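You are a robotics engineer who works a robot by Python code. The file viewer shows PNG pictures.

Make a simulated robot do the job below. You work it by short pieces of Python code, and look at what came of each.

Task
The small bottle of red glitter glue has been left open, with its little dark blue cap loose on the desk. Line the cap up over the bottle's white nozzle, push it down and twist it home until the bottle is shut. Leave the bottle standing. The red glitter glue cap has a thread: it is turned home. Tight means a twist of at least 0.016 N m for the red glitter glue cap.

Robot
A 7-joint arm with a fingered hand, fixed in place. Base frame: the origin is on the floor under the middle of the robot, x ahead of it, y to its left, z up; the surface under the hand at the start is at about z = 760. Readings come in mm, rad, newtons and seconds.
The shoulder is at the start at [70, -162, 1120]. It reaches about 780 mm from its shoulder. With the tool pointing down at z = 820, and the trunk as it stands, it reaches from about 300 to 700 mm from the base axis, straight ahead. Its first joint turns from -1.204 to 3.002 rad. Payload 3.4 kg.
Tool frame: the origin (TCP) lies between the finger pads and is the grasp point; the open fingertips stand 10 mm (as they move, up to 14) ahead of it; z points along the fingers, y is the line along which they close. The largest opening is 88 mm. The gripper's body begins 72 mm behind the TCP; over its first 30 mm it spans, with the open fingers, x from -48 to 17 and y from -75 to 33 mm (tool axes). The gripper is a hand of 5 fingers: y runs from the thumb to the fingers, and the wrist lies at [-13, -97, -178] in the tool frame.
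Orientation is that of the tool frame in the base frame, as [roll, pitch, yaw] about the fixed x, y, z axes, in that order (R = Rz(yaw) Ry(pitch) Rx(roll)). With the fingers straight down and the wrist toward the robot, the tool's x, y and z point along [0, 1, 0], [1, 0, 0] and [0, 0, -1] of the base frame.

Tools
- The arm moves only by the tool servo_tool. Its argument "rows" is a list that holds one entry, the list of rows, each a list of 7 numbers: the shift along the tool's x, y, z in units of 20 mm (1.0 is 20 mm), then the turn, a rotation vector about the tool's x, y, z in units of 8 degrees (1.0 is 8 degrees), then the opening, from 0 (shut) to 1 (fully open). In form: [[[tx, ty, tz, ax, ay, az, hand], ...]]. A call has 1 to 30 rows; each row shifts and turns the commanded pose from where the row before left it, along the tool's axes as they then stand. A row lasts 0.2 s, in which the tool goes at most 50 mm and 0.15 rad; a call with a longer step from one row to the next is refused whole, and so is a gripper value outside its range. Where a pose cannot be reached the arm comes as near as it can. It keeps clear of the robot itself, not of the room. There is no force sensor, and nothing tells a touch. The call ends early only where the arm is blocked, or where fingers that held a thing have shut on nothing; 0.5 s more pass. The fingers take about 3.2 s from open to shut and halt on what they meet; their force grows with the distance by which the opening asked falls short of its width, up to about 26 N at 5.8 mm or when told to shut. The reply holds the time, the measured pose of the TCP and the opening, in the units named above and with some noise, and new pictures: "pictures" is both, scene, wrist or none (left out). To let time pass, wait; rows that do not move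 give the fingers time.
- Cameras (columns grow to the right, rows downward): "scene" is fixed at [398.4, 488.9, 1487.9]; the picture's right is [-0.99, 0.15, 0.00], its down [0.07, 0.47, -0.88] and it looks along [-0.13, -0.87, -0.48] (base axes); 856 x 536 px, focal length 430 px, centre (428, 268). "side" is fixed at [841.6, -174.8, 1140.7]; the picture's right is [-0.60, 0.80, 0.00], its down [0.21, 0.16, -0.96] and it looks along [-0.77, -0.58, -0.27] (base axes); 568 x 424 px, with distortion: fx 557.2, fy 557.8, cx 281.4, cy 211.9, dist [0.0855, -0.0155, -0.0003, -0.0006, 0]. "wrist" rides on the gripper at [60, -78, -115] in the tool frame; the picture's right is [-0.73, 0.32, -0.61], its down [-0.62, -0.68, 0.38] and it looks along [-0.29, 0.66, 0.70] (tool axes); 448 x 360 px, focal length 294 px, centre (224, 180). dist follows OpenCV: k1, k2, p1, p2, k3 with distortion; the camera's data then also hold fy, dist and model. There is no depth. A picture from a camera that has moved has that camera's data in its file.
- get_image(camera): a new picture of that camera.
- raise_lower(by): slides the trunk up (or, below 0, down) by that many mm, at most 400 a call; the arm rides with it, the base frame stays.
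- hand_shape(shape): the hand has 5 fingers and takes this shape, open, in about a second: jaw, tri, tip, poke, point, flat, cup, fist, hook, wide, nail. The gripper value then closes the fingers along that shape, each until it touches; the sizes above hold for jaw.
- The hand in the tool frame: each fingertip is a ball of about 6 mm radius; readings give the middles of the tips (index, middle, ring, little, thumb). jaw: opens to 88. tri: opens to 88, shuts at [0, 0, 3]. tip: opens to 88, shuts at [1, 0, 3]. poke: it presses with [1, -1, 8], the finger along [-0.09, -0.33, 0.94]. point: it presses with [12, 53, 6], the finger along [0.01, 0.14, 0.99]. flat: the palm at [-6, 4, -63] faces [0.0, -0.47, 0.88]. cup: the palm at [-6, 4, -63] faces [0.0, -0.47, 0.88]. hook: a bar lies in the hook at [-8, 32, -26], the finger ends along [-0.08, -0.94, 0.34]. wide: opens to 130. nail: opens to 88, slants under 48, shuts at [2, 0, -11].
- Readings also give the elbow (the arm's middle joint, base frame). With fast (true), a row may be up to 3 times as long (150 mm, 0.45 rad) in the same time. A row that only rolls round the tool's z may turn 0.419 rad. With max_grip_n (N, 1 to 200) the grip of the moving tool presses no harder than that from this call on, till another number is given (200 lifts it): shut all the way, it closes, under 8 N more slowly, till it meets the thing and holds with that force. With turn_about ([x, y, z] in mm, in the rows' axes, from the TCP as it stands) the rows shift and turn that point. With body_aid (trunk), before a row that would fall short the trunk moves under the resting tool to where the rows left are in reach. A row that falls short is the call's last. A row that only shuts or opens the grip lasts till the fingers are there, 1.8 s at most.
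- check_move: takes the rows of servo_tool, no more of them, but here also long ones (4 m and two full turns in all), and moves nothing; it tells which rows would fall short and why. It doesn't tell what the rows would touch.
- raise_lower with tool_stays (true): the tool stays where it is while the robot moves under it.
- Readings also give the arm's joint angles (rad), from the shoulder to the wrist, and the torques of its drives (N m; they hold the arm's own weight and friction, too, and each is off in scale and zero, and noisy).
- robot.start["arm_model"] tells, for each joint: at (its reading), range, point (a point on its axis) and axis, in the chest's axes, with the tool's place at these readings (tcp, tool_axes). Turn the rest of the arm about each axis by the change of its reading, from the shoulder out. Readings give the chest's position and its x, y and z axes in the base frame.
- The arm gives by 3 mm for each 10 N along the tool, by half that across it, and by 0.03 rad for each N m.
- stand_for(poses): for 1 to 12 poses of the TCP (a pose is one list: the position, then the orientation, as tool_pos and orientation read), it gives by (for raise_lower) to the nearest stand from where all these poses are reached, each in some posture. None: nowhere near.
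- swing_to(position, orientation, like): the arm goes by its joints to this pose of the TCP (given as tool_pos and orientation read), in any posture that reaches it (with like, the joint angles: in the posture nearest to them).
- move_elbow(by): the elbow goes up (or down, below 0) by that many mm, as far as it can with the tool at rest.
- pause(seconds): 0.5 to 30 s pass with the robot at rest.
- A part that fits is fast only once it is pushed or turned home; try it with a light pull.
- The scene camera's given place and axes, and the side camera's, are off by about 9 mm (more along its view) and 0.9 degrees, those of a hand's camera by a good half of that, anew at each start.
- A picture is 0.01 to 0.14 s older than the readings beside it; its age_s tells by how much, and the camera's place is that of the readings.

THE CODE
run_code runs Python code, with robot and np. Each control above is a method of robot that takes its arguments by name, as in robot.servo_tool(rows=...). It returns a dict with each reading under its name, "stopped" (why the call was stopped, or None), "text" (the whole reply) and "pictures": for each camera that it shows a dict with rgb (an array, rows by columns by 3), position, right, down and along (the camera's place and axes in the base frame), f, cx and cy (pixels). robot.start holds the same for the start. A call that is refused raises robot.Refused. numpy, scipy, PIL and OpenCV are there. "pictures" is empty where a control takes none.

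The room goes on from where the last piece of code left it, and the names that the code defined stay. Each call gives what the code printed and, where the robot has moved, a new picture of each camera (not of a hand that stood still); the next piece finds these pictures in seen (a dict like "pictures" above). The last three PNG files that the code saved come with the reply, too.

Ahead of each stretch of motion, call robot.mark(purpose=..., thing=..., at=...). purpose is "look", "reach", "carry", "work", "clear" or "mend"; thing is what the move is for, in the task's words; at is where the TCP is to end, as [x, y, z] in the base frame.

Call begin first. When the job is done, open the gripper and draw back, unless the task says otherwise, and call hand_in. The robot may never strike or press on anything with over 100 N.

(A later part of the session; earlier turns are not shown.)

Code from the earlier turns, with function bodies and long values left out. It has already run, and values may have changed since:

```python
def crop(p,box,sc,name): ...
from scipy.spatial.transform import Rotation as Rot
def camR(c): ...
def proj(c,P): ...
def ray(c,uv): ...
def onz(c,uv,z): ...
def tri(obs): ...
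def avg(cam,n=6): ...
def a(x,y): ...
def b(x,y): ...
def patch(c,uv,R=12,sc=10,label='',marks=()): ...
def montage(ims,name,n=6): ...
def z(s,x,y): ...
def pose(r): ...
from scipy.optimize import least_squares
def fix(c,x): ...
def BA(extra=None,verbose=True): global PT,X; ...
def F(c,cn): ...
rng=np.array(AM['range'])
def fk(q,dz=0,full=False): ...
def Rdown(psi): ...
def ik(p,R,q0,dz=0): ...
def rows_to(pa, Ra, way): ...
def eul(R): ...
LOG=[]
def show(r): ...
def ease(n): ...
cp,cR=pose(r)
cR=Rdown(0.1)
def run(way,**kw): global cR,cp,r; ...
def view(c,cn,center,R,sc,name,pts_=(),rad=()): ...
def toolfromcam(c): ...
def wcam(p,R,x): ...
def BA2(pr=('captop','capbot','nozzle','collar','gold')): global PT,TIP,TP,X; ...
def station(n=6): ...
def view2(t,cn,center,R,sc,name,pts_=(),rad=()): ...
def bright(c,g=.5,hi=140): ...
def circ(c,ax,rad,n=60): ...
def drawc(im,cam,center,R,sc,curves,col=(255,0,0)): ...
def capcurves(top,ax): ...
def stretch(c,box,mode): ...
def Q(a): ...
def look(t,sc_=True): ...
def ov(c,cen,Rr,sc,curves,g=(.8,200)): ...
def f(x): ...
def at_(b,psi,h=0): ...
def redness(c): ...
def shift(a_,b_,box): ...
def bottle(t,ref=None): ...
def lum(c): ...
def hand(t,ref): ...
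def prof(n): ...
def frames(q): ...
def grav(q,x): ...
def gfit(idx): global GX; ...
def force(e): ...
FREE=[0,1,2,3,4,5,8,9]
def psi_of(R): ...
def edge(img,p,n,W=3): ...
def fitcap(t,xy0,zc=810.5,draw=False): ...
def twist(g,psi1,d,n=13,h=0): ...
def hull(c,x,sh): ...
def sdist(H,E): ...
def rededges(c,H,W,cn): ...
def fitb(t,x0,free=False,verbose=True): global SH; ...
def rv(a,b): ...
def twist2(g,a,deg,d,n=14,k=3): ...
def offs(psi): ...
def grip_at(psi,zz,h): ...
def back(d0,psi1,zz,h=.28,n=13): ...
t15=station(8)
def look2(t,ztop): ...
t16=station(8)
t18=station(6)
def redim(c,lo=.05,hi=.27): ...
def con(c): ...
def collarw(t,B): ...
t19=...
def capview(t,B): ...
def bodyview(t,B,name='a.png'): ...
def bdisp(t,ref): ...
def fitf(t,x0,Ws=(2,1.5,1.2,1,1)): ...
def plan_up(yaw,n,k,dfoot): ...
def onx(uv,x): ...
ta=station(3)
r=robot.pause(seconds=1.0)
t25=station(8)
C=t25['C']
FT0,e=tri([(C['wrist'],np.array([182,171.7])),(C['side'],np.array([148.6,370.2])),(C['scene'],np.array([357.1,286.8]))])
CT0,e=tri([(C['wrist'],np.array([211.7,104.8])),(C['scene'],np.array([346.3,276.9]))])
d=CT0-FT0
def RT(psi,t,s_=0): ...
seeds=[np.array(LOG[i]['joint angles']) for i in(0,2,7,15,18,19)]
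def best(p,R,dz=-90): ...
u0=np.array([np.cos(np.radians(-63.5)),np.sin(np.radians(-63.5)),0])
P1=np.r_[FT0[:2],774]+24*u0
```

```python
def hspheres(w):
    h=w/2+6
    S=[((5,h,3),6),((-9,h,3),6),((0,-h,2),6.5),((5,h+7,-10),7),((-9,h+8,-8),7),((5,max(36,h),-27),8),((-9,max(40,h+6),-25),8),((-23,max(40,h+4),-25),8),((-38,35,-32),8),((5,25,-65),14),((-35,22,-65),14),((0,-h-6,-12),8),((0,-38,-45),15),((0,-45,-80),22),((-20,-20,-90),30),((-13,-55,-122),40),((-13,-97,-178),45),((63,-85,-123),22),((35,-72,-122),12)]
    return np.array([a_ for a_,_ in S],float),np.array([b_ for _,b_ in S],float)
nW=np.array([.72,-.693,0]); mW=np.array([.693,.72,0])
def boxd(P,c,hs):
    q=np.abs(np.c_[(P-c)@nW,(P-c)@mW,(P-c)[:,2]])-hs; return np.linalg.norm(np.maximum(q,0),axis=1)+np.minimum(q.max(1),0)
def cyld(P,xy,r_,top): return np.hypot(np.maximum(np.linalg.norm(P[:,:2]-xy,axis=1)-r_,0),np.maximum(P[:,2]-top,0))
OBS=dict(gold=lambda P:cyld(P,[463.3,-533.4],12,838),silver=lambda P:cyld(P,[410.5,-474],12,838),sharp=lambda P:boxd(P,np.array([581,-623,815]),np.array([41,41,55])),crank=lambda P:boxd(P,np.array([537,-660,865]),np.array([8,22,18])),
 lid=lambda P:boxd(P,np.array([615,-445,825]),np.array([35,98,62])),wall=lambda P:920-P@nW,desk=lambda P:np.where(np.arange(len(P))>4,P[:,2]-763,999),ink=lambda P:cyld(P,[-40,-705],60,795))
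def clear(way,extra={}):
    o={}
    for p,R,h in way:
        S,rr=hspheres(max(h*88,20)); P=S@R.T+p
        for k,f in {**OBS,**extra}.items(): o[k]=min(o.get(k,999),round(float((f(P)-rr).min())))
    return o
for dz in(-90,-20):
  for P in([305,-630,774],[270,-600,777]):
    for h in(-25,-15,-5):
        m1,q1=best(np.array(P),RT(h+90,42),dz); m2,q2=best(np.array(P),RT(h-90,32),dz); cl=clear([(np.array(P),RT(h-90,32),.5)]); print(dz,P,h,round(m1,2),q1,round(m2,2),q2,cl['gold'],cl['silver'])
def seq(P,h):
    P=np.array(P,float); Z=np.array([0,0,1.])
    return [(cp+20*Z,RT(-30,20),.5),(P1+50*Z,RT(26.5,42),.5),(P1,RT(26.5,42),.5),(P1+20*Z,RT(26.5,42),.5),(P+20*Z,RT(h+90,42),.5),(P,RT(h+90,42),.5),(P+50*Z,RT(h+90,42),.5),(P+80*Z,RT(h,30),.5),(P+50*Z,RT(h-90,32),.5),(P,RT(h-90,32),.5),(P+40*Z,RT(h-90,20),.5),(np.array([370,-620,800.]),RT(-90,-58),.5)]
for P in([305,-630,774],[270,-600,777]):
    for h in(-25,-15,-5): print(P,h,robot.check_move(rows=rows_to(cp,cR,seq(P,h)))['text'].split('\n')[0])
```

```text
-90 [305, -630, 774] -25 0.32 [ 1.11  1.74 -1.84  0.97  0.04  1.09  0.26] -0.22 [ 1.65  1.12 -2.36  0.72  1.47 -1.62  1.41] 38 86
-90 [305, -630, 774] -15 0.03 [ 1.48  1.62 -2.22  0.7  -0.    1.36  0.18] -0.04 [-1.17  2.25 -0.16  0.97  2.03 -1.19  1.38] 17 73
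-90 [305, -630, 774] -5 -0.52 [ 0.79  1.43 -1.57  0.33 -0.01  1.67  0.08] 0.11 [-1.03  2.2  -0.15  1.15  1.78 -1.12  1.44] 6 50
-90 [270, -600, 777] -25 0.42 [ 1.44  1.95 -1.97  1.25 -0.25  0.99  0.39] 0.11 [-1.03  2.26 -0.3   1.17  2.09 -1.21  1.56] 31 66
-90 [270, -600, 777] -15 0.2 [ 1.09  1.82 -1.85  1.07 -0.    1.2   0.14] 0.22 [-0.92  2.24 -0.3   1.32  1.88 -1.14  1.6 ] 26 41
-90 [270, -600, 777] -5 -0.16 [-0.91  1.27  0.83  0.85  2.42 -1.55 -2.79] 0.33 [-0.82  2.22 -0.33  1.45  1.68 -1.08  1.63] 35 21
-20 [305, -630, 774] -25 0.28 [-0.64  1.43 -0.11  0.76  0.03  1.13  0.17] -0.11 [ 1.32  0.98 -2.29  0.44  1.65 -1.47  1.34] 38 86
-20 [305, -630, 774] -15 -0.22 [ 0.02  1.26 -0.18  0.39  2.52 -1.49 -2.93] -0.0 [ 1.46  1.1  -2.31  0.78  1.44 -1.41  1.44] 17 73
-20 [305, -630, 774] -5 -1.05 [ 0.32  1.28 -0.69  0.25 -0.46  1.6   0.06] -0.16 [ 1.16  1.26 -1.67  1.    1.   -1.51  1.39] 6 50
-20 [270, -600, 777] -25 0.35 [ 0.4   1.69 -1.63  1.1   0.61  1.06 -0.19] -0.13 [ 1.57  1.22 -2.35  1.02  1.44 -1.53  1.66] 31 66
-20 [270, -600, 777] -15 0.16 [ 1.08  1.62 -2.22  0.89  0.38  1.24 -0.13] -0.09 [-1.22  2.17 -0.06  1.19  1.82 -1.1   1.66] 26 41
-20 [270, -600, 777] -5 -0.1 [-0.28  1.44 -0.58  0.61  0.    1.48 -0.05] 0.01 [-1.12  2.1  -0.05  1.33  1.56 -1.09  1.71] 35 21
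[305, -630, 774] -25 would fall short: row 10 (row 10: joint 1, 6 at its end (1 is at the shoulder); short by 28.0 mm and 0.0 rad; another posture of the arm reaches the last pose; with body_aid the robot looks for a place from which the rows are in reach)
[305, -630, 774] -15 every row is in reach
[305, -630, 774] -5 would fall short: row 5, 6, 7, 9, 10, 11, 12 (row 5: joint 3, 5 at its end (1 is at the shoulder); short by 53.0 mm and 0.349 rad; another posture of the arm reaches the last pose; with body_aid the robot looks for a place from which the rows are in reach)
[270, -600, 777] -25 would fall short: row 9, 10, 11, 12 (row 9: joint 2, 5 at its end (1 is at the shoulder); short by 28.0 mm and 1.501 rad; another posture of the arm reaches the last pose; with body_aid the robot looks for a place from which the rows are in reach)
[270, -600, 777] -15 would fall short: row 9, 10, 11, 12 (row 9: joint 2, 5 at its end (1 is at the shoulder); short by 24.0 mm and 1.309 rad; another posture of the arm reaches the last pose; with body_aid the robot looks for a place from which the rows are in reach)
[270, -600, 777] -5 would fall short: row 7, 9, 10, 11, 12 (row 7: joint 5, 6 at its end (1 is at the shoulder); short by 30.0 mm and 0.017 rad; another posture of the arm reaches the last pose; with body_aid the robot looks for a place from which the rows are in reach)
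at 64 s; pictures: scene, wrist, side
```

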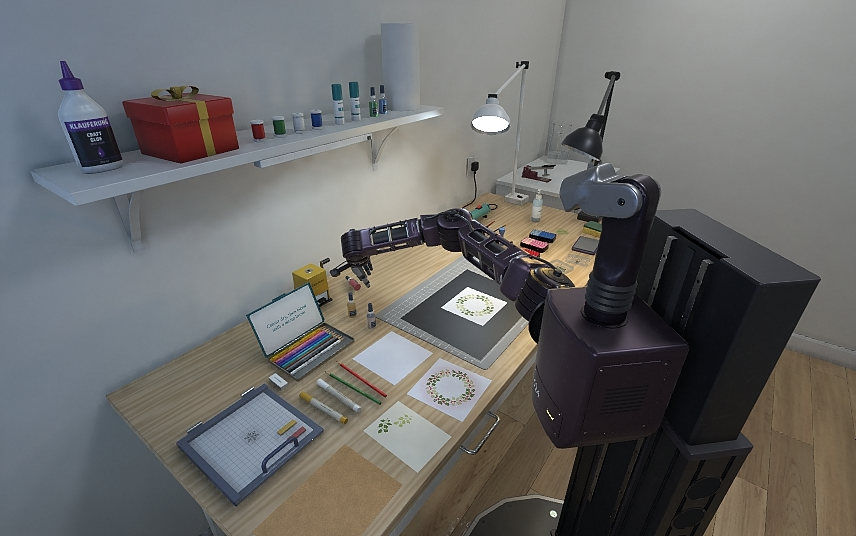

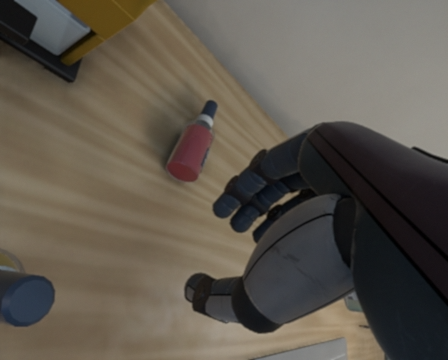

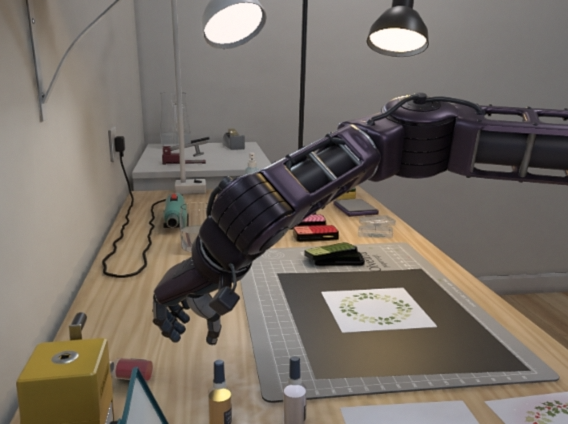

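```python
from scipy.spatial.transform import Slerp
robot.mark(purpose='mend',thing='tipped red glitter glue bottle: pick it up',at=[float(v) for v in np.round(P1)])
off=np.array([-.5,1.3,0.])
A=cp.copy(); T_=P1+[0,0,36]-off; w0=Rot.from_matrix(RT(-71.5,20).T@cR).as_rotvec(); n=20; way=[]
for i,u in enumerate(ease(n)):
    way.append((A+(T_-A)*u+[0,0,22*np.sin(np.pi*u)],RT(-71.5+98*u,20+20*u**2)@Rot.from_rotvec(w0*(1-u)).as_matrix(),1-.48*min(1,(i+1)/10)))
print(clear([(cp,cR,1)]+way)); print(np.linalg.norm(np.array(rows_to(cp,cR,way))[0,:,3:6],axis=1).max()*8)
chk=robot.check_move(rows=rows_to(cp,cR,way))['text']; print(chk)
if chk.startswith('every') and min(clear([(cp,cR,1)]+way).values())>10:
    r=robot.hand_shape(shape='tri'); show(r)
    run(way); print(r['elbow']); FREE.append(len(LOG)-1); gfit(FREE)
    t26=station(6); patch(bright(t26['C']['wrist'],.7,200),(190,215),R=75,sc=6).save('a.png'); patch(bright(t26['C']['side'],.7,200),(170,340),R=75,sc=6).save('b.png')
```

```text
{'gold': 37, 'silver': 66, 'sharp': 37, 'crank': 13, 'lid': 23, 'wall': 84, 'desk': 48, 'ink': 303}
7.486457181496053
every row is in reach
fingertips at the last pose, as now bent (base frame): [[477.0, -676.0, 805.0], [482.0, -686.0, 814.0], [486.0, -694.0, 825.0], [489.0, -697.0, 841.0], [439.0, -699.0, 809.0]]
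t 64.8 stop None p [ 423.4 -611.6  825.7] psi -71.5 z axis(deg) [-19.05  -6.18] w 80.9
  tips [[7.0, 49.4, 2.4], [-7.1, 50.1, 3.0], [-21.6, -7.6, -42.1], [-31.3, -7.1, -48.6], [-0.2, -49.9, 0.6]]
  q [1.873, 1.257, -2.135, 1.199, 1.025, -1.408, 1.169] tau [8.86, -3.54, 4.25, -0.97, -0.52, -0.08, -0.04] chest [0.9, -1.8, 1030.4]
t 69.3 stop None p [ 457.3 -687.5  811.5] psi 26.3 z axis(deg) [ 16.25 -32.94] w 45.3
  tips [[6.9, 28.7, 3.8], [-7.0, 29.1, 3.5], [-20.6, -6.2, -45.7], [-30.3, -6.9, -52.6], [-0.2, -30.4, 1.6]]
  q [1.588, 1.445, -1.957, 0.859, 2.457, -0.504, -1.763] tau [6.03, -0.46, 4.13, -1.24, 0.22, 0.3, -0.05] chest [0.6, -2.1, 1030.1]
  cmd [ 459.04 -689.32  810.  ]
[137.2, -463.4, 1019.1]
read [ 457.3 -687.5  811.5] cam [ 458.13 -687.68  810.5 ] [ 16.4  -33.06]
at 69 s; pictures: scene, wrist, side, a.png, b.png
```

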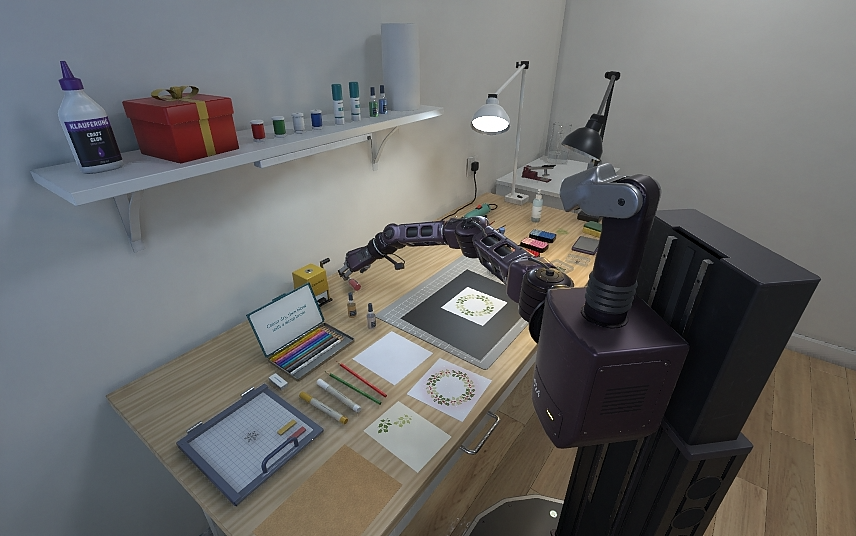

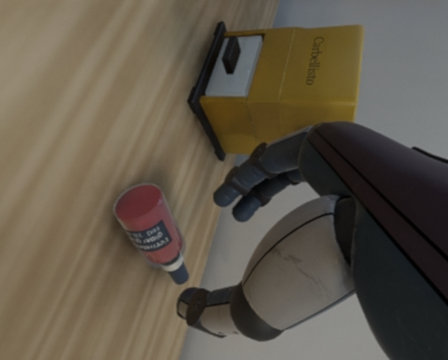

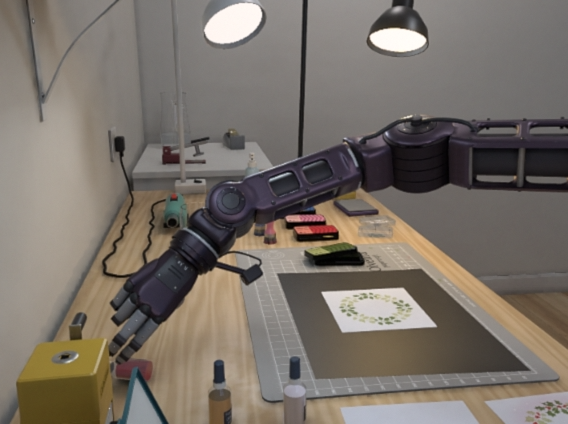

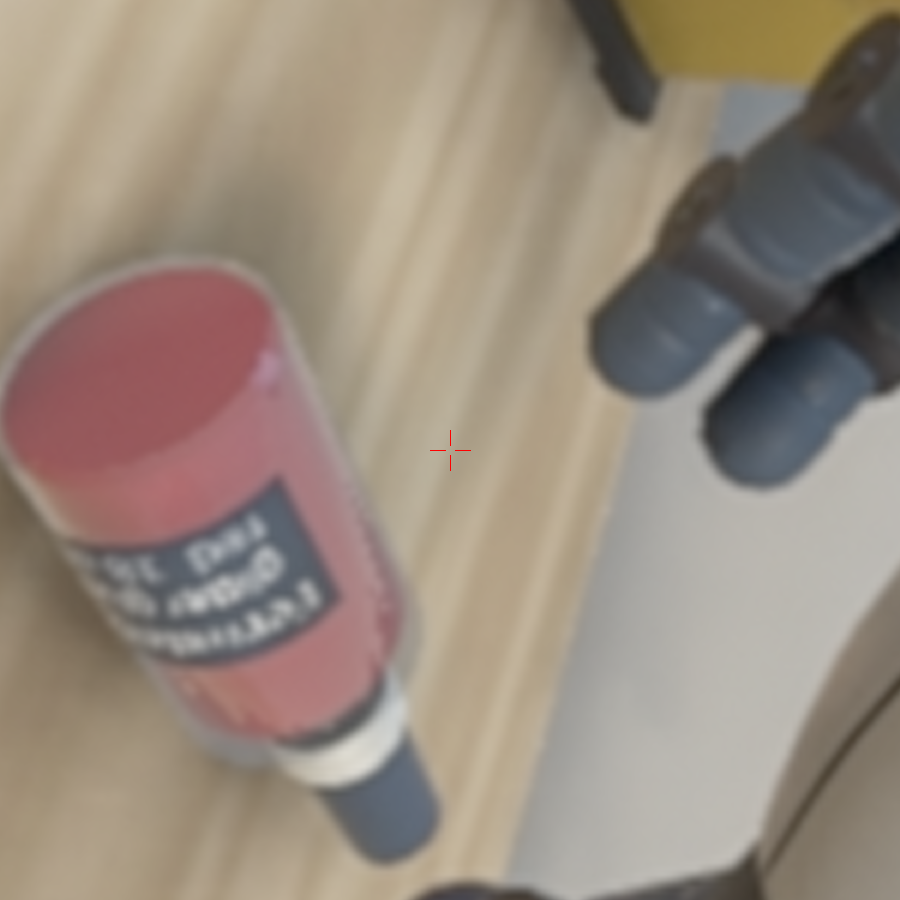

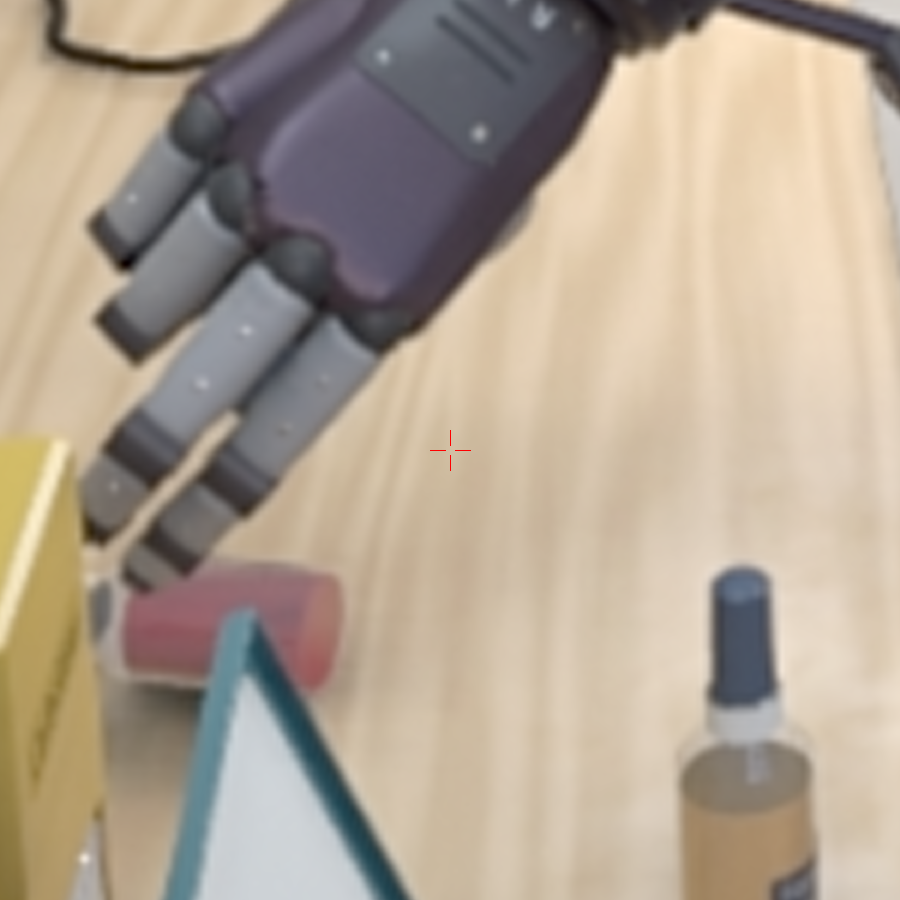

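```python
c=t26['C']['wrist']; p,R=t26['T']
fa=onz(c,(138.3,202),772.3); ca=onz(c,(180,277.5),772.3); print(fa,ca,proj(c,[FT0,np.r_[FT0[:2],772.3]+76*u0]))
f2,e=tri([(c,np.array([138.3,202])),(t26['C']['side'],np.array([148.6,370.2]))]); print(f2,e)
tg=np.r_[FT0[:2],775.4]+23*u0; d=tg-p; print(d)
if np.linalg.norm(f2-FT0)<3:
    A=cp.copy(); way=[(A+d*u,cR,.52-.08*u) for u in ease(5)]; print(clear(way)); run(way); print('Fz',force(r))
    run([(cp,cR,0),(cp,cR,0)],max_grip_n=5); print('Fz',force(r))
    t27=station(6); patch(bright(t27['C']['wrist'],.7,200),(215,235),R=75,sc=6).save('a.png'); patch(bright(t27['C']['side'],.7,200),(140,360),R=50,sc=8).save('b.png')
```

```text
[ 448.21 -666.86  772.3 ] [ 482.11 -733.99  772.3 ] [[138.04 201.71]
 [179.77 278.53]]
[ 447.83 -666.62  772.53] [array([-0.1, -0.1]), array([-0. , -0.1])]
[  0.38   0.47 -35.6 ]
{'gold': 77, 'silver': 128, 'sharp': 42, 'crank': 14, 'lid': 133, 'wall': 84, 'desk': 13, 'ink': 291}
t 70.7 stop None p [ 457.6 -686.5  773.5] psi 26.3 z axis(deg) [ 16.25 -32.94] w 38.4
  tips [[6.4, 25.4, 4.0], [-7.7, 24.7, 2.8], [-20.6, -6.2, -45.7], [-30.7, -7.0, -51.0], [0.5, -26.2, 3.1]]
  q [1.386, 1.401, -1.885, 0.803, 2.71, -0.452, -1.958] tau [6.89, 3.12, 3.62, -1.43, 0.14, 0.22, 0.01] chest [0.6, -2.0, 1030.1]
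  cmd [ 459.42 -688.84  774.4 ]
Fz (np.float64(-0.1), array([ 0.27,  0.2 , -0.05,  0.07, -0.05, -0.05,  0.04]))
t 72.5 stop None p [ 458.4 -688.3  774.6] psi 26.3 z axis(deg) [ 16.46 -32.94] w 18.0
  tips [[8.4, 13.0, 3.8], [-7.4, 13.7, 2.3], [-20.9, -5.7, -51.0], [-30.3, -7.3, -56.0], [0.0, -18.6, 2.4]]
  q [1.382, 1.398, -1.881, 0.794, 2.716, -0.457, -1.963] tau [5.56, 2.99, 3.11, -1.47, 0.08, 0.17, -0.05] chest [0.5, -1.7, 1030.2]
  cmd [ 459.42 -688.84  774.4 ]
Fz (np.float64(1.9), array([-0.34,  0.2 ,  0.03, -0.2 , -0.04,  0.06, -0.04]))
read [ 458.4 -688.3  774.6] cam [ 458.74 -687.53  775.48] [ 16.32 -33.01]
at 72 s; pictures: scene, wrist, side, a.png, b.png
```

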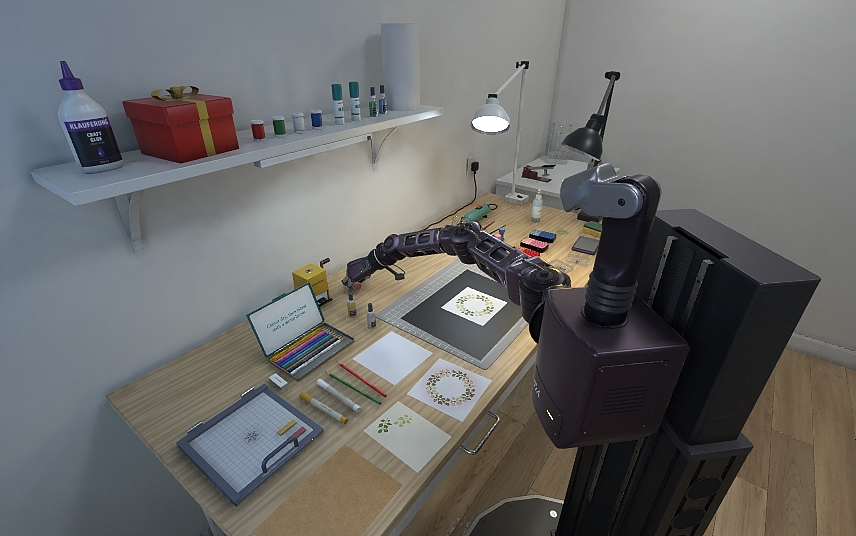

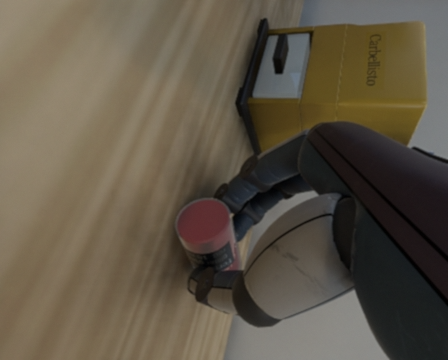

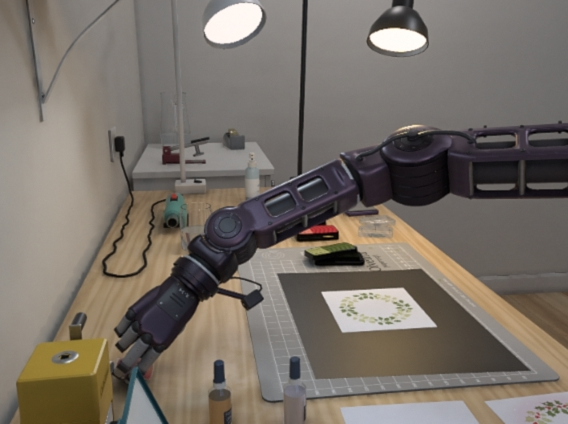

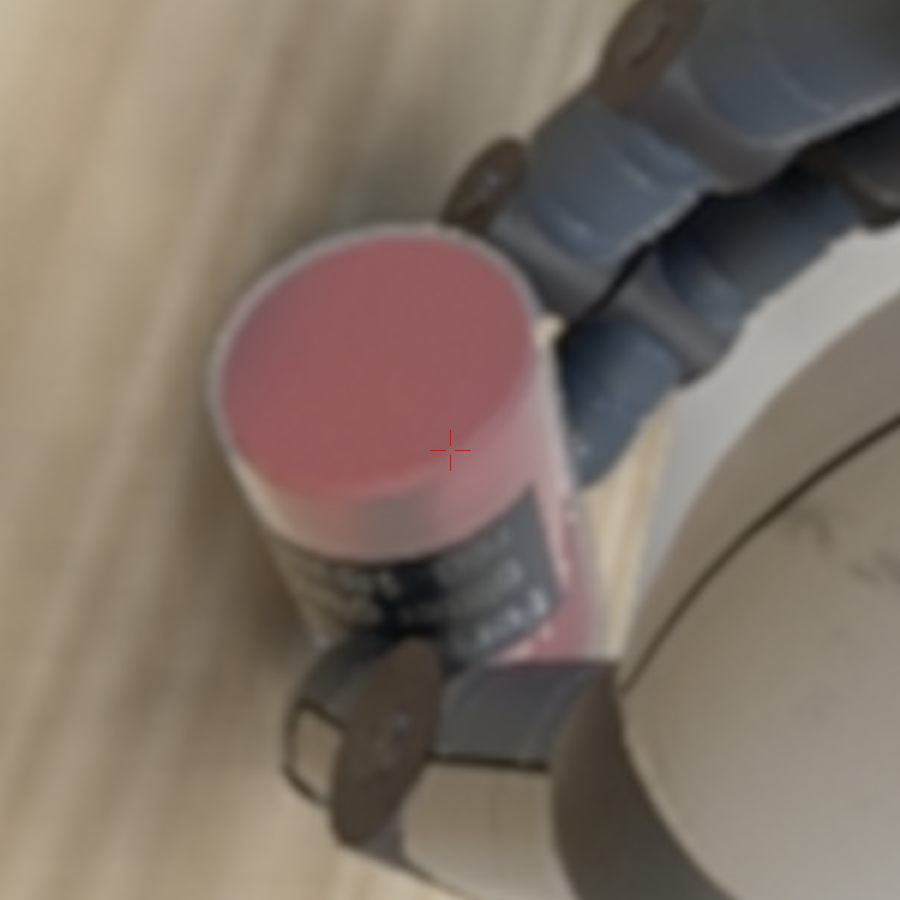

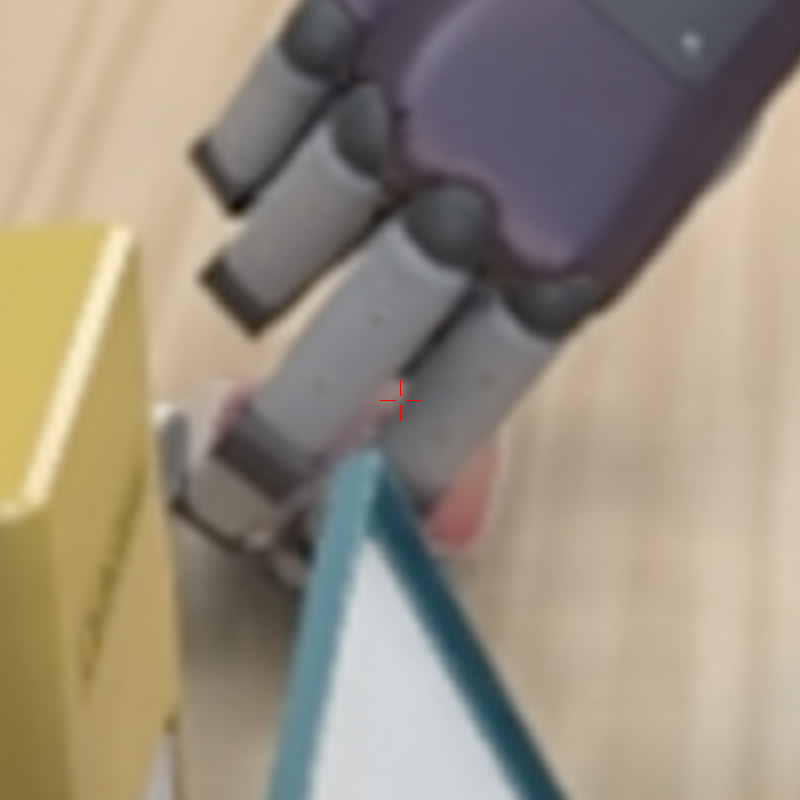

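```python
def carry(P,psi1,n=14):
    A=cp.copy(); T_=np.array(P,float); B_=A+[-10,-5,40]; C_=T_+[0,0,25]
    return [((1-u)**3*A+3*u*(1-u)**2*B_+3*u*u*(1-u)*C_+u**3*T_,RT(26.5+(psi1-26.5)*u*u*(3-2*u),40),0) for u in ease(n)]
Z=np.array([0,0,1.])
for P in([310,-625,790],[300,-615,790],[290,-600,790]):
    for h in(-22,-16,-10):
        P=np.array(P,float); way=carry(P,h+90); Pl=P-15*Z
        rest=[(Pl,RT(h+90,40),.5),(Pl+45*Z,RT(h+90,40),.5),(Pl+60*Z,RT(h,25),.5),(Pl+40*Z,RT(h-90,30),.5),(Pl,RT(h-90,30),.5)]
        print(P,h,round(P@nW),robot.check_move(rows=rows_to(cp,cR,way+rest))['text'].split('\n')[0][:150],clear(way+rest))
q=np.array(r['joint angles']); e0=fk(q,-90)[0]-cp
for i,(p,R,h) in enumerate(carry([305,-620,790],74)):
    q,e=ik(p+e0,R,q,-90); print(round(e,1),q,fk(q,-90,True)[2][3])
```

```text
[ 310. -625.  790.] -22 656 would fall short: row 19 (row 19: joint 1 at its end (1 is at the shoulder); short by 4.0 mm and 0.0 rad; another posture of the arm reaches the last  {'gold': 25, 'silver': 80, 'sharp': 42, 'crank': 24, 'lid': 90, 'wall': 84, 'desk': 13, 'ink': 128}
[ 310. -625.  790.] -16 656 every row is in reach {'gold': 14, 'silver': 74, 'sharp': 42, 'crank': 24, 'lid': 90, 'wall': 84, 'desk': 13, 'ink': 129}
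[ 310. -625.  790.] -10 656 would fall short: row 12, 13, 14, 15, 16, 18, 19 (row 12: joint 5, 6 at its end (1 is at the shoulder); short by 6.0 mm and 0.035 rad; another posture {'gold': 6, 'silver': 59, 'sharp': 42, 'crank': 24, 'lid': 86, 'wall': 84, 'desk': 13, 'ink': 132}
[ 300. -615.  790.] -22 642 every row is in reach {'gold': 20, 'silver': 74, 'sharp': 42, 'crank': 24, 'lid': 93, 'wall': 84, 'desk': 13, 'ink': 121}
[ 300. -615.  790.] -16 642 every row is in reach {'gold': 11, 'silver': 61, 'sharp': 42, 'crank': 24, 'lid': 92, 'wall': 84, 'desk': 13, 'ink': 121}
[ 300. -615.  790.] -10 642 would fall short: row 18, 19 (row 18: joint 2, 5 at its end (1 is at the shoulder); short by 14.0 mm and 1.1 rad; another posture of the arm reaches t {'gold': 7, 'silver': 47, 'sharp': 42, 'crank': 24, 'lid': 88, 'wall': 84, 'desk': 13, 'ink': 124}
[ 290. -600.  790.] -22 625 every row is in reach {'gold': 14, 'silver': 60, 'sharp': 42, 'crank': 24, 'lid': 96, 'wall': 84, 'desk': 13, 'ink': 117}
[ 290. -600.  790.] -16 625 every row is in reach {'gold': 10, 'silver': 45, 'sharp': 42, 'crank': 24, 'lid': 91, 'wall': 84, 'desk': 13, 'ink': 115}
[ 290. -600.  790.] -10 625 would fall short: row 18, 19 (row 18: joint 2, 5 at its end (1 is at the shoulder); short by 14.0 mm and 1.134 rad; another posture of the arm reaches {'gold': 13, 'silver': 30, 'sharp': 42, 'crank': 24, 'lid': 90, 'wall': 84, 'desk': 13, 'ink': 117}
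0.0 [ 1.39  1.4  -1.88  0.79  2.71 -0.47 -1.96] [ 146.44 -461.49 1007.32]
0.0 [ 1.41  1.41 -1.89  0.81  2.68 -0.48 -1.95] [ 142.43 -462.66 1009.61]
0.0 [ 1.43  1.44 -1.88  0.84  2.65 -0.5  -1.95] [ 133.75 -464.82 1012.73]
0.0 [ 1.45  1.49 -1.87  0.88  2.64 -0.55 -2.  ] [ 119.64 -467.64 1016.01]
0.0 [ 1.46  1.55 -1.85  0.93  2.66 -0.63 -2.09] [ 101.54 -470.17 1019.03]
0.0 [ 1.48  1.62 -1.85  0.96  2.7  -0.74 -2.21] [  82.54 -471.62 1021.34]
0.0 [ 1.49  1.67 -1.86  0.97  2.73 -0.87 -2.34] [  65.9  -471.9  1022.59]
0.0 [ 1.51  1.71 -1.87  0.97  2.76 -1.01 -2.46] [  53.66 -471.51 1022.9 ]
0.0 [ 1.51  1.73 -1.89  0.95  2.78 -1.13 -2.56] [  46.11 -471.02 1022.66]
0.0 [ 1.52  1.74 -1.92  0.93  2.79 -1.21 -2.65] [  42.39 -470.7  1022.11]
0.0 [ 1.52  1.75 -1.94  0.92  2.81 -1.26 -2.7 ] [  41.34 -470.59 1021.43]
0.0 [ 1.52  1.74 -1.97  0.91  2.83 -1.29 -2.74] [  41.84 -470.61 1020.76]
0.0 [ 1.52  1.74 -1.98  0.9   2.84 -1.29 -2.75] [  42.79 -470.68 1020.25]
0.0 [ 1.52  1.74 -1.99  0.9   2.85 -1.29 -2.76] [  43.26 -470.71 1020.06]
at 72 s; pictures: scene, wrist, side
```

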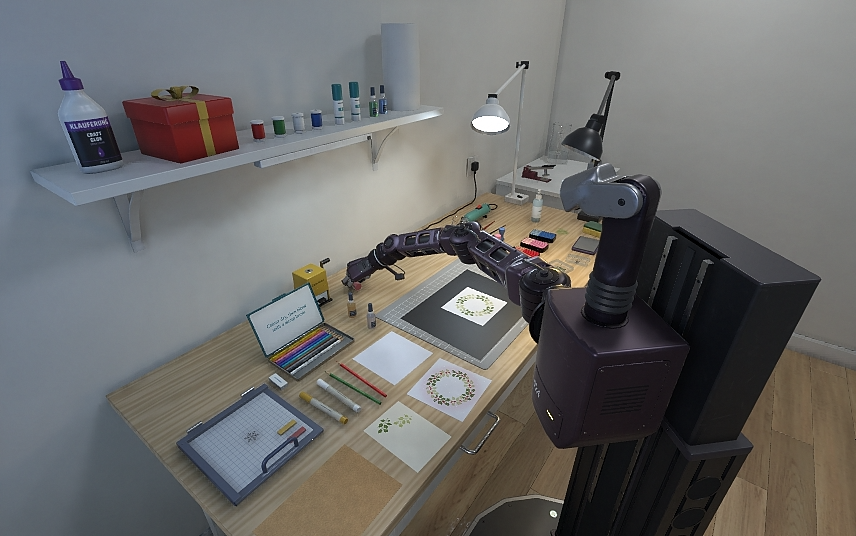

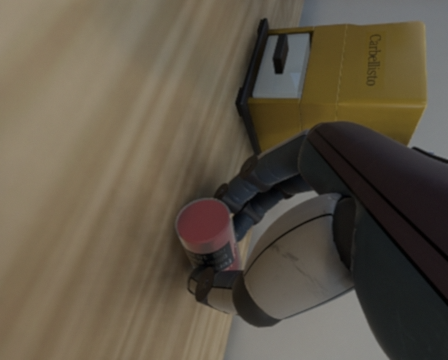

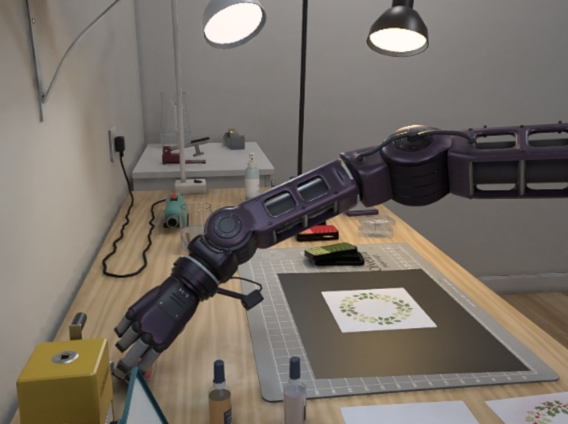

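```python
for uv in[(709,780),(770,1090)]:
    e=onz(t27['C']['side'],z(3,*uv),762.5); print(e,e@nW,e@mW)
for P in([285,-650,790],[275,-660,790],[255,-600,793],[240,-590,793]):
    for h in(-26,-21,-16):
        P=np.array(P,float); way=carry(P,h+90); Pl=P-15*Z; P2=Pl+9*np.array([np.cos(np.radians(h)),np.sin(np.radians(h)),0])
        rest=[(Pl,RT(h+90,40),.5),(Pl+45*Z,RT(h+90,40),.5),(Pl+60*Z,RT(h,25),.5),(P2+40*Z,RT(h-90,28),.5),(P2,RT(h-90,28),.5)]
        cl=clear(way+rest); print(P,h,round(P@nW),round(P@mW),robot.check_move(rows=rows_to(cp,cR,way+rest))['text'].split('\n')[0][:130],cl['gold'],cl['silver'],cl['ink'],round(best(P2,RT(h-90,28))[0],2))
```

```text
[  71.6  -854.14  762.5 ] 643.4667062422616 -565.3630981606154
[ 344.42 -580.83  762.5 ] 650.4969832757221 -179.52041678944408
[ 285. -650.  790.] -26 656 -270 would fall short: row 19 (row 19: joint 1 at its end (1 is at the shoulder); short by 21.0 mm and 0.0 rad; another posture of the  66 106 99 -0.2
[ 285. -650.  790.] -21 656 -270 every row is in reach 55 99 100 -0.09
[ 285. -650.  790.] -16 656 -270 would fall short: row 12, 13, 14, 15, 16, 18, 19 (row 12: joint 5, 6 at its end (1 is at the shoulder); short by 6.0 mm and 0.035  46 93 102 0.01
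[ 275. -660.  790.] -26 655 -285 would fall short: row 19 (row 19: joint 1 at its end (1 is at the shoulder); short by 22.0 mm and 0.0 rad; another posture of the  78 114 88 -0.22
[ 275. -660.  790.] -21 655 -285 would fall short: row 18 (row 18: joint 2, 5 at its end (1 is at the shoulder); short by 12.0 mm and 0.908 rad; another posture of 68 108 89 -0.1
[ 275. -660.  790.] -16 655 -285 would fall short: row 10, 11, 12, 13, 14, 15, 16, 18 (row 10: joint 5, 6 at its end (1 is at the shoulder); short by 3.0 mm and 0. 59 102 92 0.01
[ 255. -600.  793.] -26 599 -255 every row is in reach 44 72 90 0.21
[ 255. -600.  793.] -21 599 -255 every row is in reach 40 59 87 0.26
[ 255. -600.  793.] -16 599 -255 every row is in reach 39 48 85 0.32
[ 240. -590.  793.] -26 582 -258 every row is in reach 52 64 84 0.29
[ 240. -590.  793.] -21 582 -258 every row is in reach 50 53 79 0.33
[ 240. -590.  793.] -16 582 -258 every row is in reach 51 43 76 0.34
at 72 s; pictures: scene, wrist, side
```

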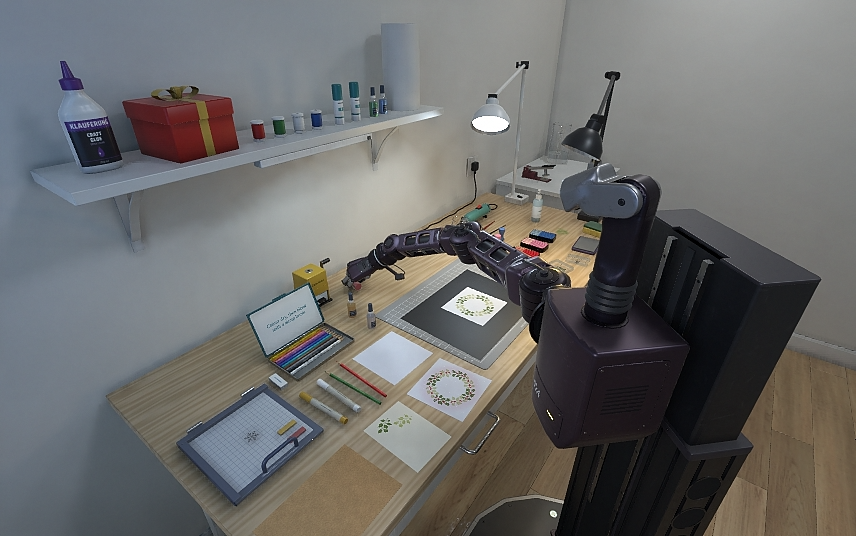

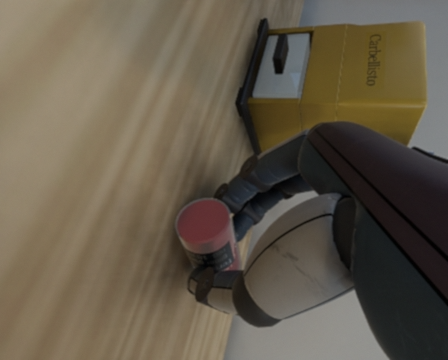

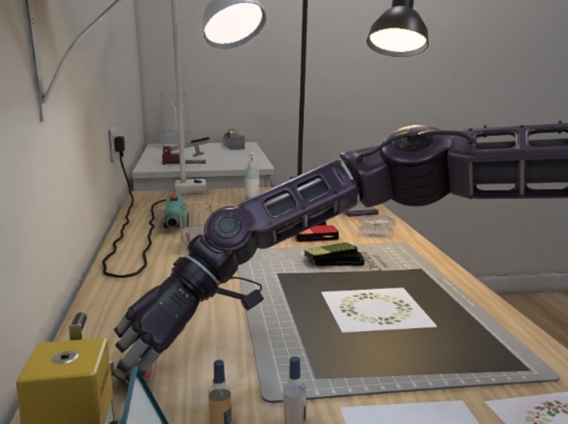

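```python
robot.mark(purpose='mend',thing='tipped red glitter glue bottle: lay it on the mat for an upright grip',at=[262,-607,778])
way=carry([262,-607,786],69); chk=robot.check_move(rows=rows_to(cp,cR,way))['text']; print(chk,clear(way))
if chk.startswith('every'):
    run(way); print(r['elbow'],force(r))
    t28=station(6); montage([patch(bright(t['C']['wrist'],.7,200),(215,235),R=60,sc=6) for t in(t27,t28)],'a.png',2)
    cen=np.round(proj(t28['C']['side'],cp)[0]); print(cen); patch(bright(t28['C']['side'],.7,200),cen,R=50,sc=8).save('b.png')
    print('in-hand shift',shift(redness(t27['S']['wrist']),redness(t28['S']['wrist']),(170,192,236,250)))
```

```text
every row is in reach
fingertips at the last pose, as now bent (base frame): [[263.0, -591.0, 779.0], [273.0, -595.0, 789.0], [244.0, -605.0, 839.0], [247.0, -607.0, 849.0], [256.0, -624.0, 785.0]] {'gold': 76, 'silver': 117, 'sharp': 42, 'crank': 24, 'lid': 133, 'wall': 84, 'desk': 14, 'ink': 93}
t 76.2 stop None p [ 261.6 -604.6  787.9] psi 68.8 z axis(deg) [ 34.08 -13.47] w 17.1
  tips [[8.4, 13.0, 3.8], [-6.7, 14.2, 3.9], [-21.0, -4.8, -51.9], [-31.4, -5.1, -57.1], [-0.5, -18.8, 2.8]]
  q [1.801, 1.993, -1.998, 1.182, 2.506, -1.203, -2.538] tau [-0.24, -3.43, 4.83, -0.18, 0.56, -0.03, -0.04] chest [-0.4, -2.4, 1029.6]
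  cmd [ 262. -607.  786.]
[-27.6, -454.6, 994.2] (np.float64(-0.7), array([ 0.52, -0.06, -0.14, -0.25, -0.02,  0.02,  0.  ]))
read [ 261.6 -604.6  787.9] cam [ 261.66 -604.08  786.29] [ 34.2  -13.33]
[278. 317.]
in-hand shift [3.18 0.19]
at 76 s; pictures: scene, wrist, side, a.png, b.png
```

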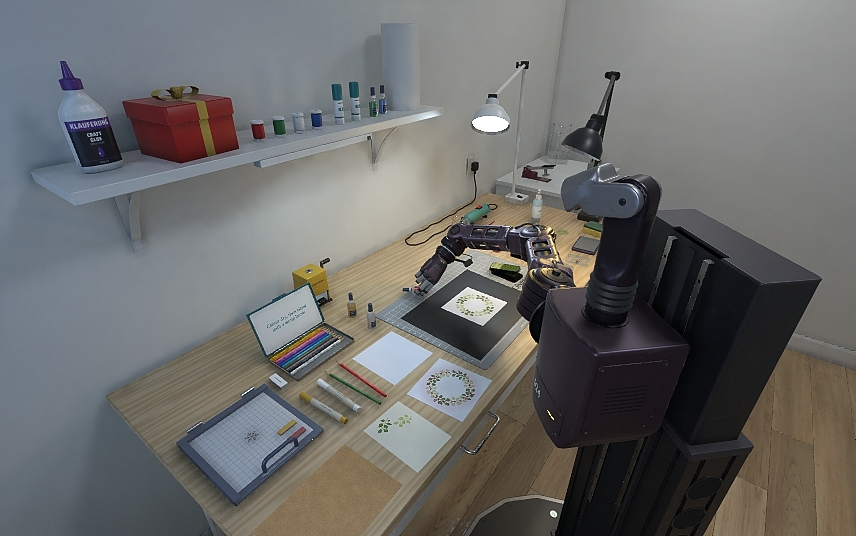

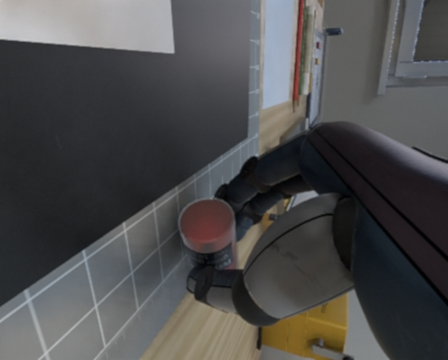

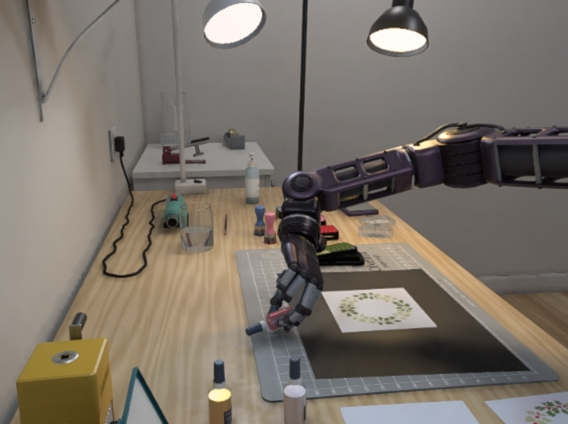

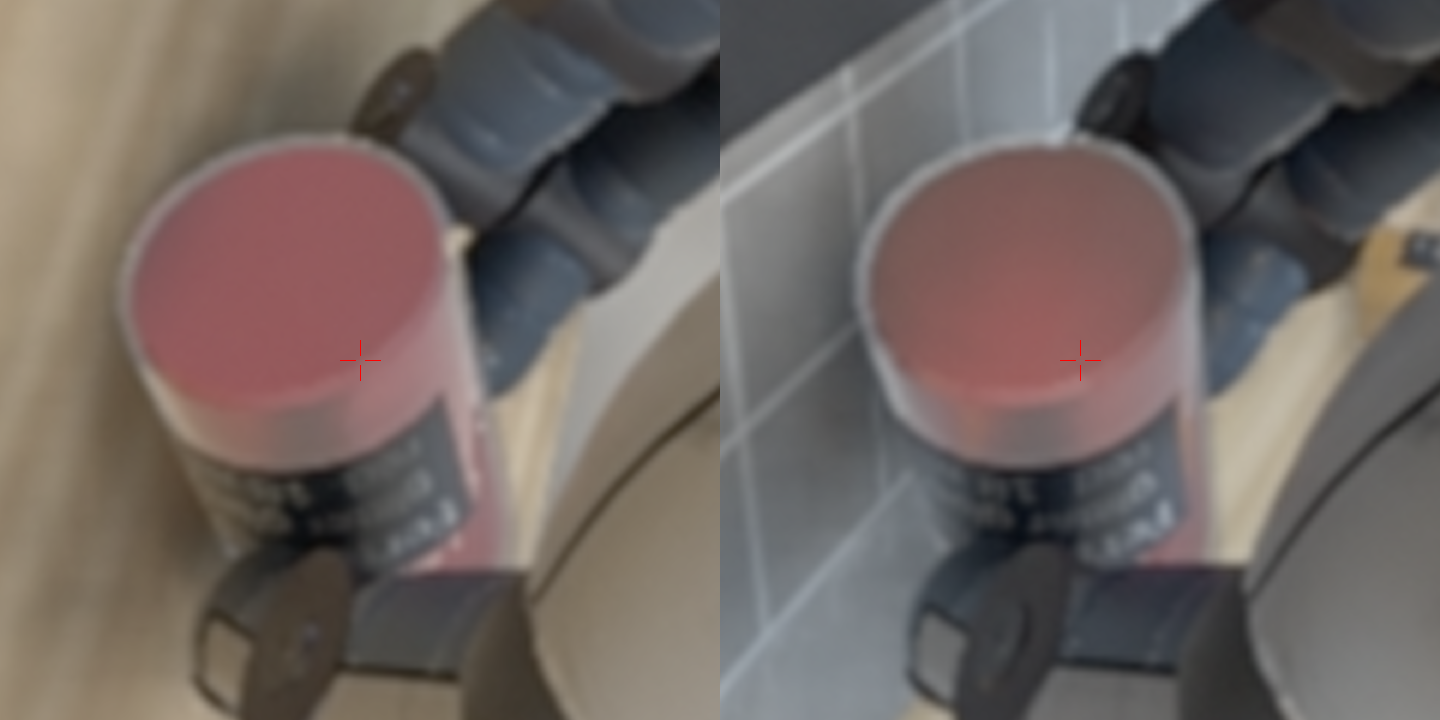

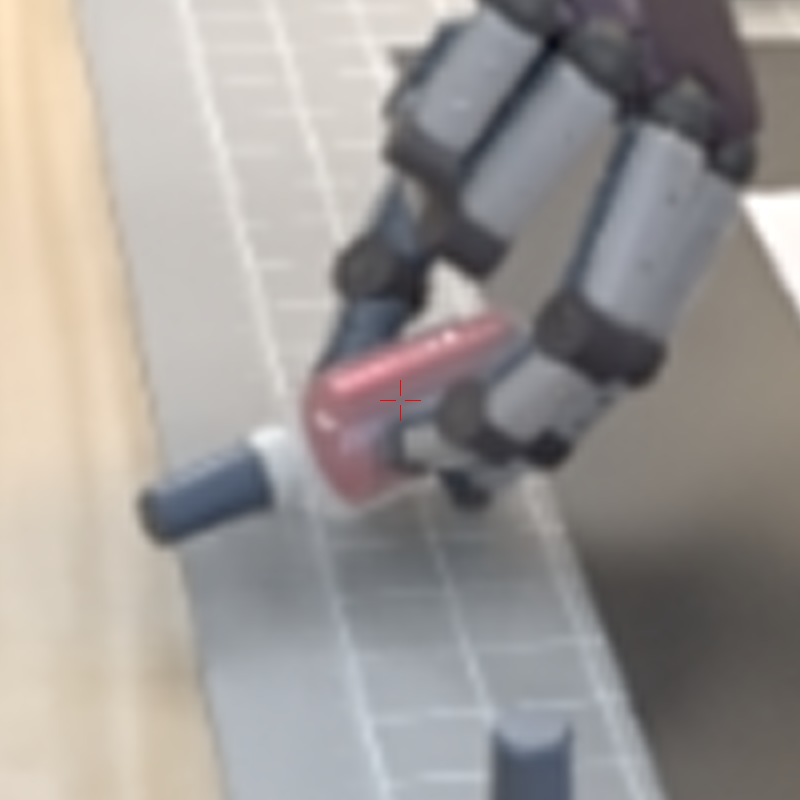

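```python
A=cp.copy(); way=[(A-[0,0,9.2*u],RT(69,40-4*u),0) for u in ease(4)]
chk=robot.check_move(rows=rows_to(cp,cR,way))['text']; print(chk)
if chk.startswith('every'):
    run(way); print(r['elbow'],force(r))
    run([(cp,cR,.45)]); print(force(r))
    t29=station(6); patch(bright(t29['C']['wrist'],.7,200),(215,235),R=60,sc=6).save('a.png'); patch(bright(t29['C']['side'],.7,200),(278,322),R=50,sc=8).save('b.png')
```

```text
every row is in reach
fingertips at the last pose, as now bent (base frame): [[263.0, -591.0, 770.0], [274.0, -595.0, 778.0], [247.0, -605.0, 832.0], [252.0, -607.0, 842.0], [256.0, -624.0, 775.0]]
t 77.4 stop None p [ 259.9 -605.1  778.4] psi 69.0 z axis(deg) [ 31.47 -12.08] w 17.6
  tips [[8.1, 13.0, 3.8], [-6.7, 13.8, 3.2], [-21.0, -4.8, -51.9], [-31.4, -5.1, -57.1], [-0.5, -18.8, 2.8]]
  q [1.794, 1.951, -2.03, 1.133, 2.512, -1.229, -2.512] tau [-1.09, -2.48, 4.46, 0.03, 0.27, -0.05, 0.03] chest [-0.6, -2.1, 1029.6]
  cmd [ 262.  -607.   776.8]
[-14.1, -457.3, 996.1] (np.float64(1.4), array([-0.32,  0.62,  0.34,  0.15, -0.04,  0.03,  0.05]))
t 78.8 stop None p [ 260.4 -604.7  777.9] psi 68.9 z axis(deg) [ 31.46 -12.11] w 40.3
  tips [[8.7, 26.2, 2.8], [-6.9, 25.9, 3.0], [-19.5, -5.8, -47.7], [-30.4, -5.9, -52.7], [0.2, -27.0, 1.8]]
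  q [1.792, 1.951, -2.03, 1.136, 2.51, -1.225, -2.51] tau [-0.36, -2.94, 4.67, -0.15, 0.49, -0.1, -0.03] chest [-0.5, -2.3, 1029.6]
  cmd [ 262.  -607.   776.8]
(np.float64(-0.1), array([ 0.11,  0.28,  0.03, -0.05, -0.  , -0.02,  0.  ]))
read [ 260.4 -604.7  777.9] cam [ 261.7  -604.91  778.39] [ 31.43 -12.  ]
at 79 s; pictures: scene, wrist, side, a.png, b.png
```

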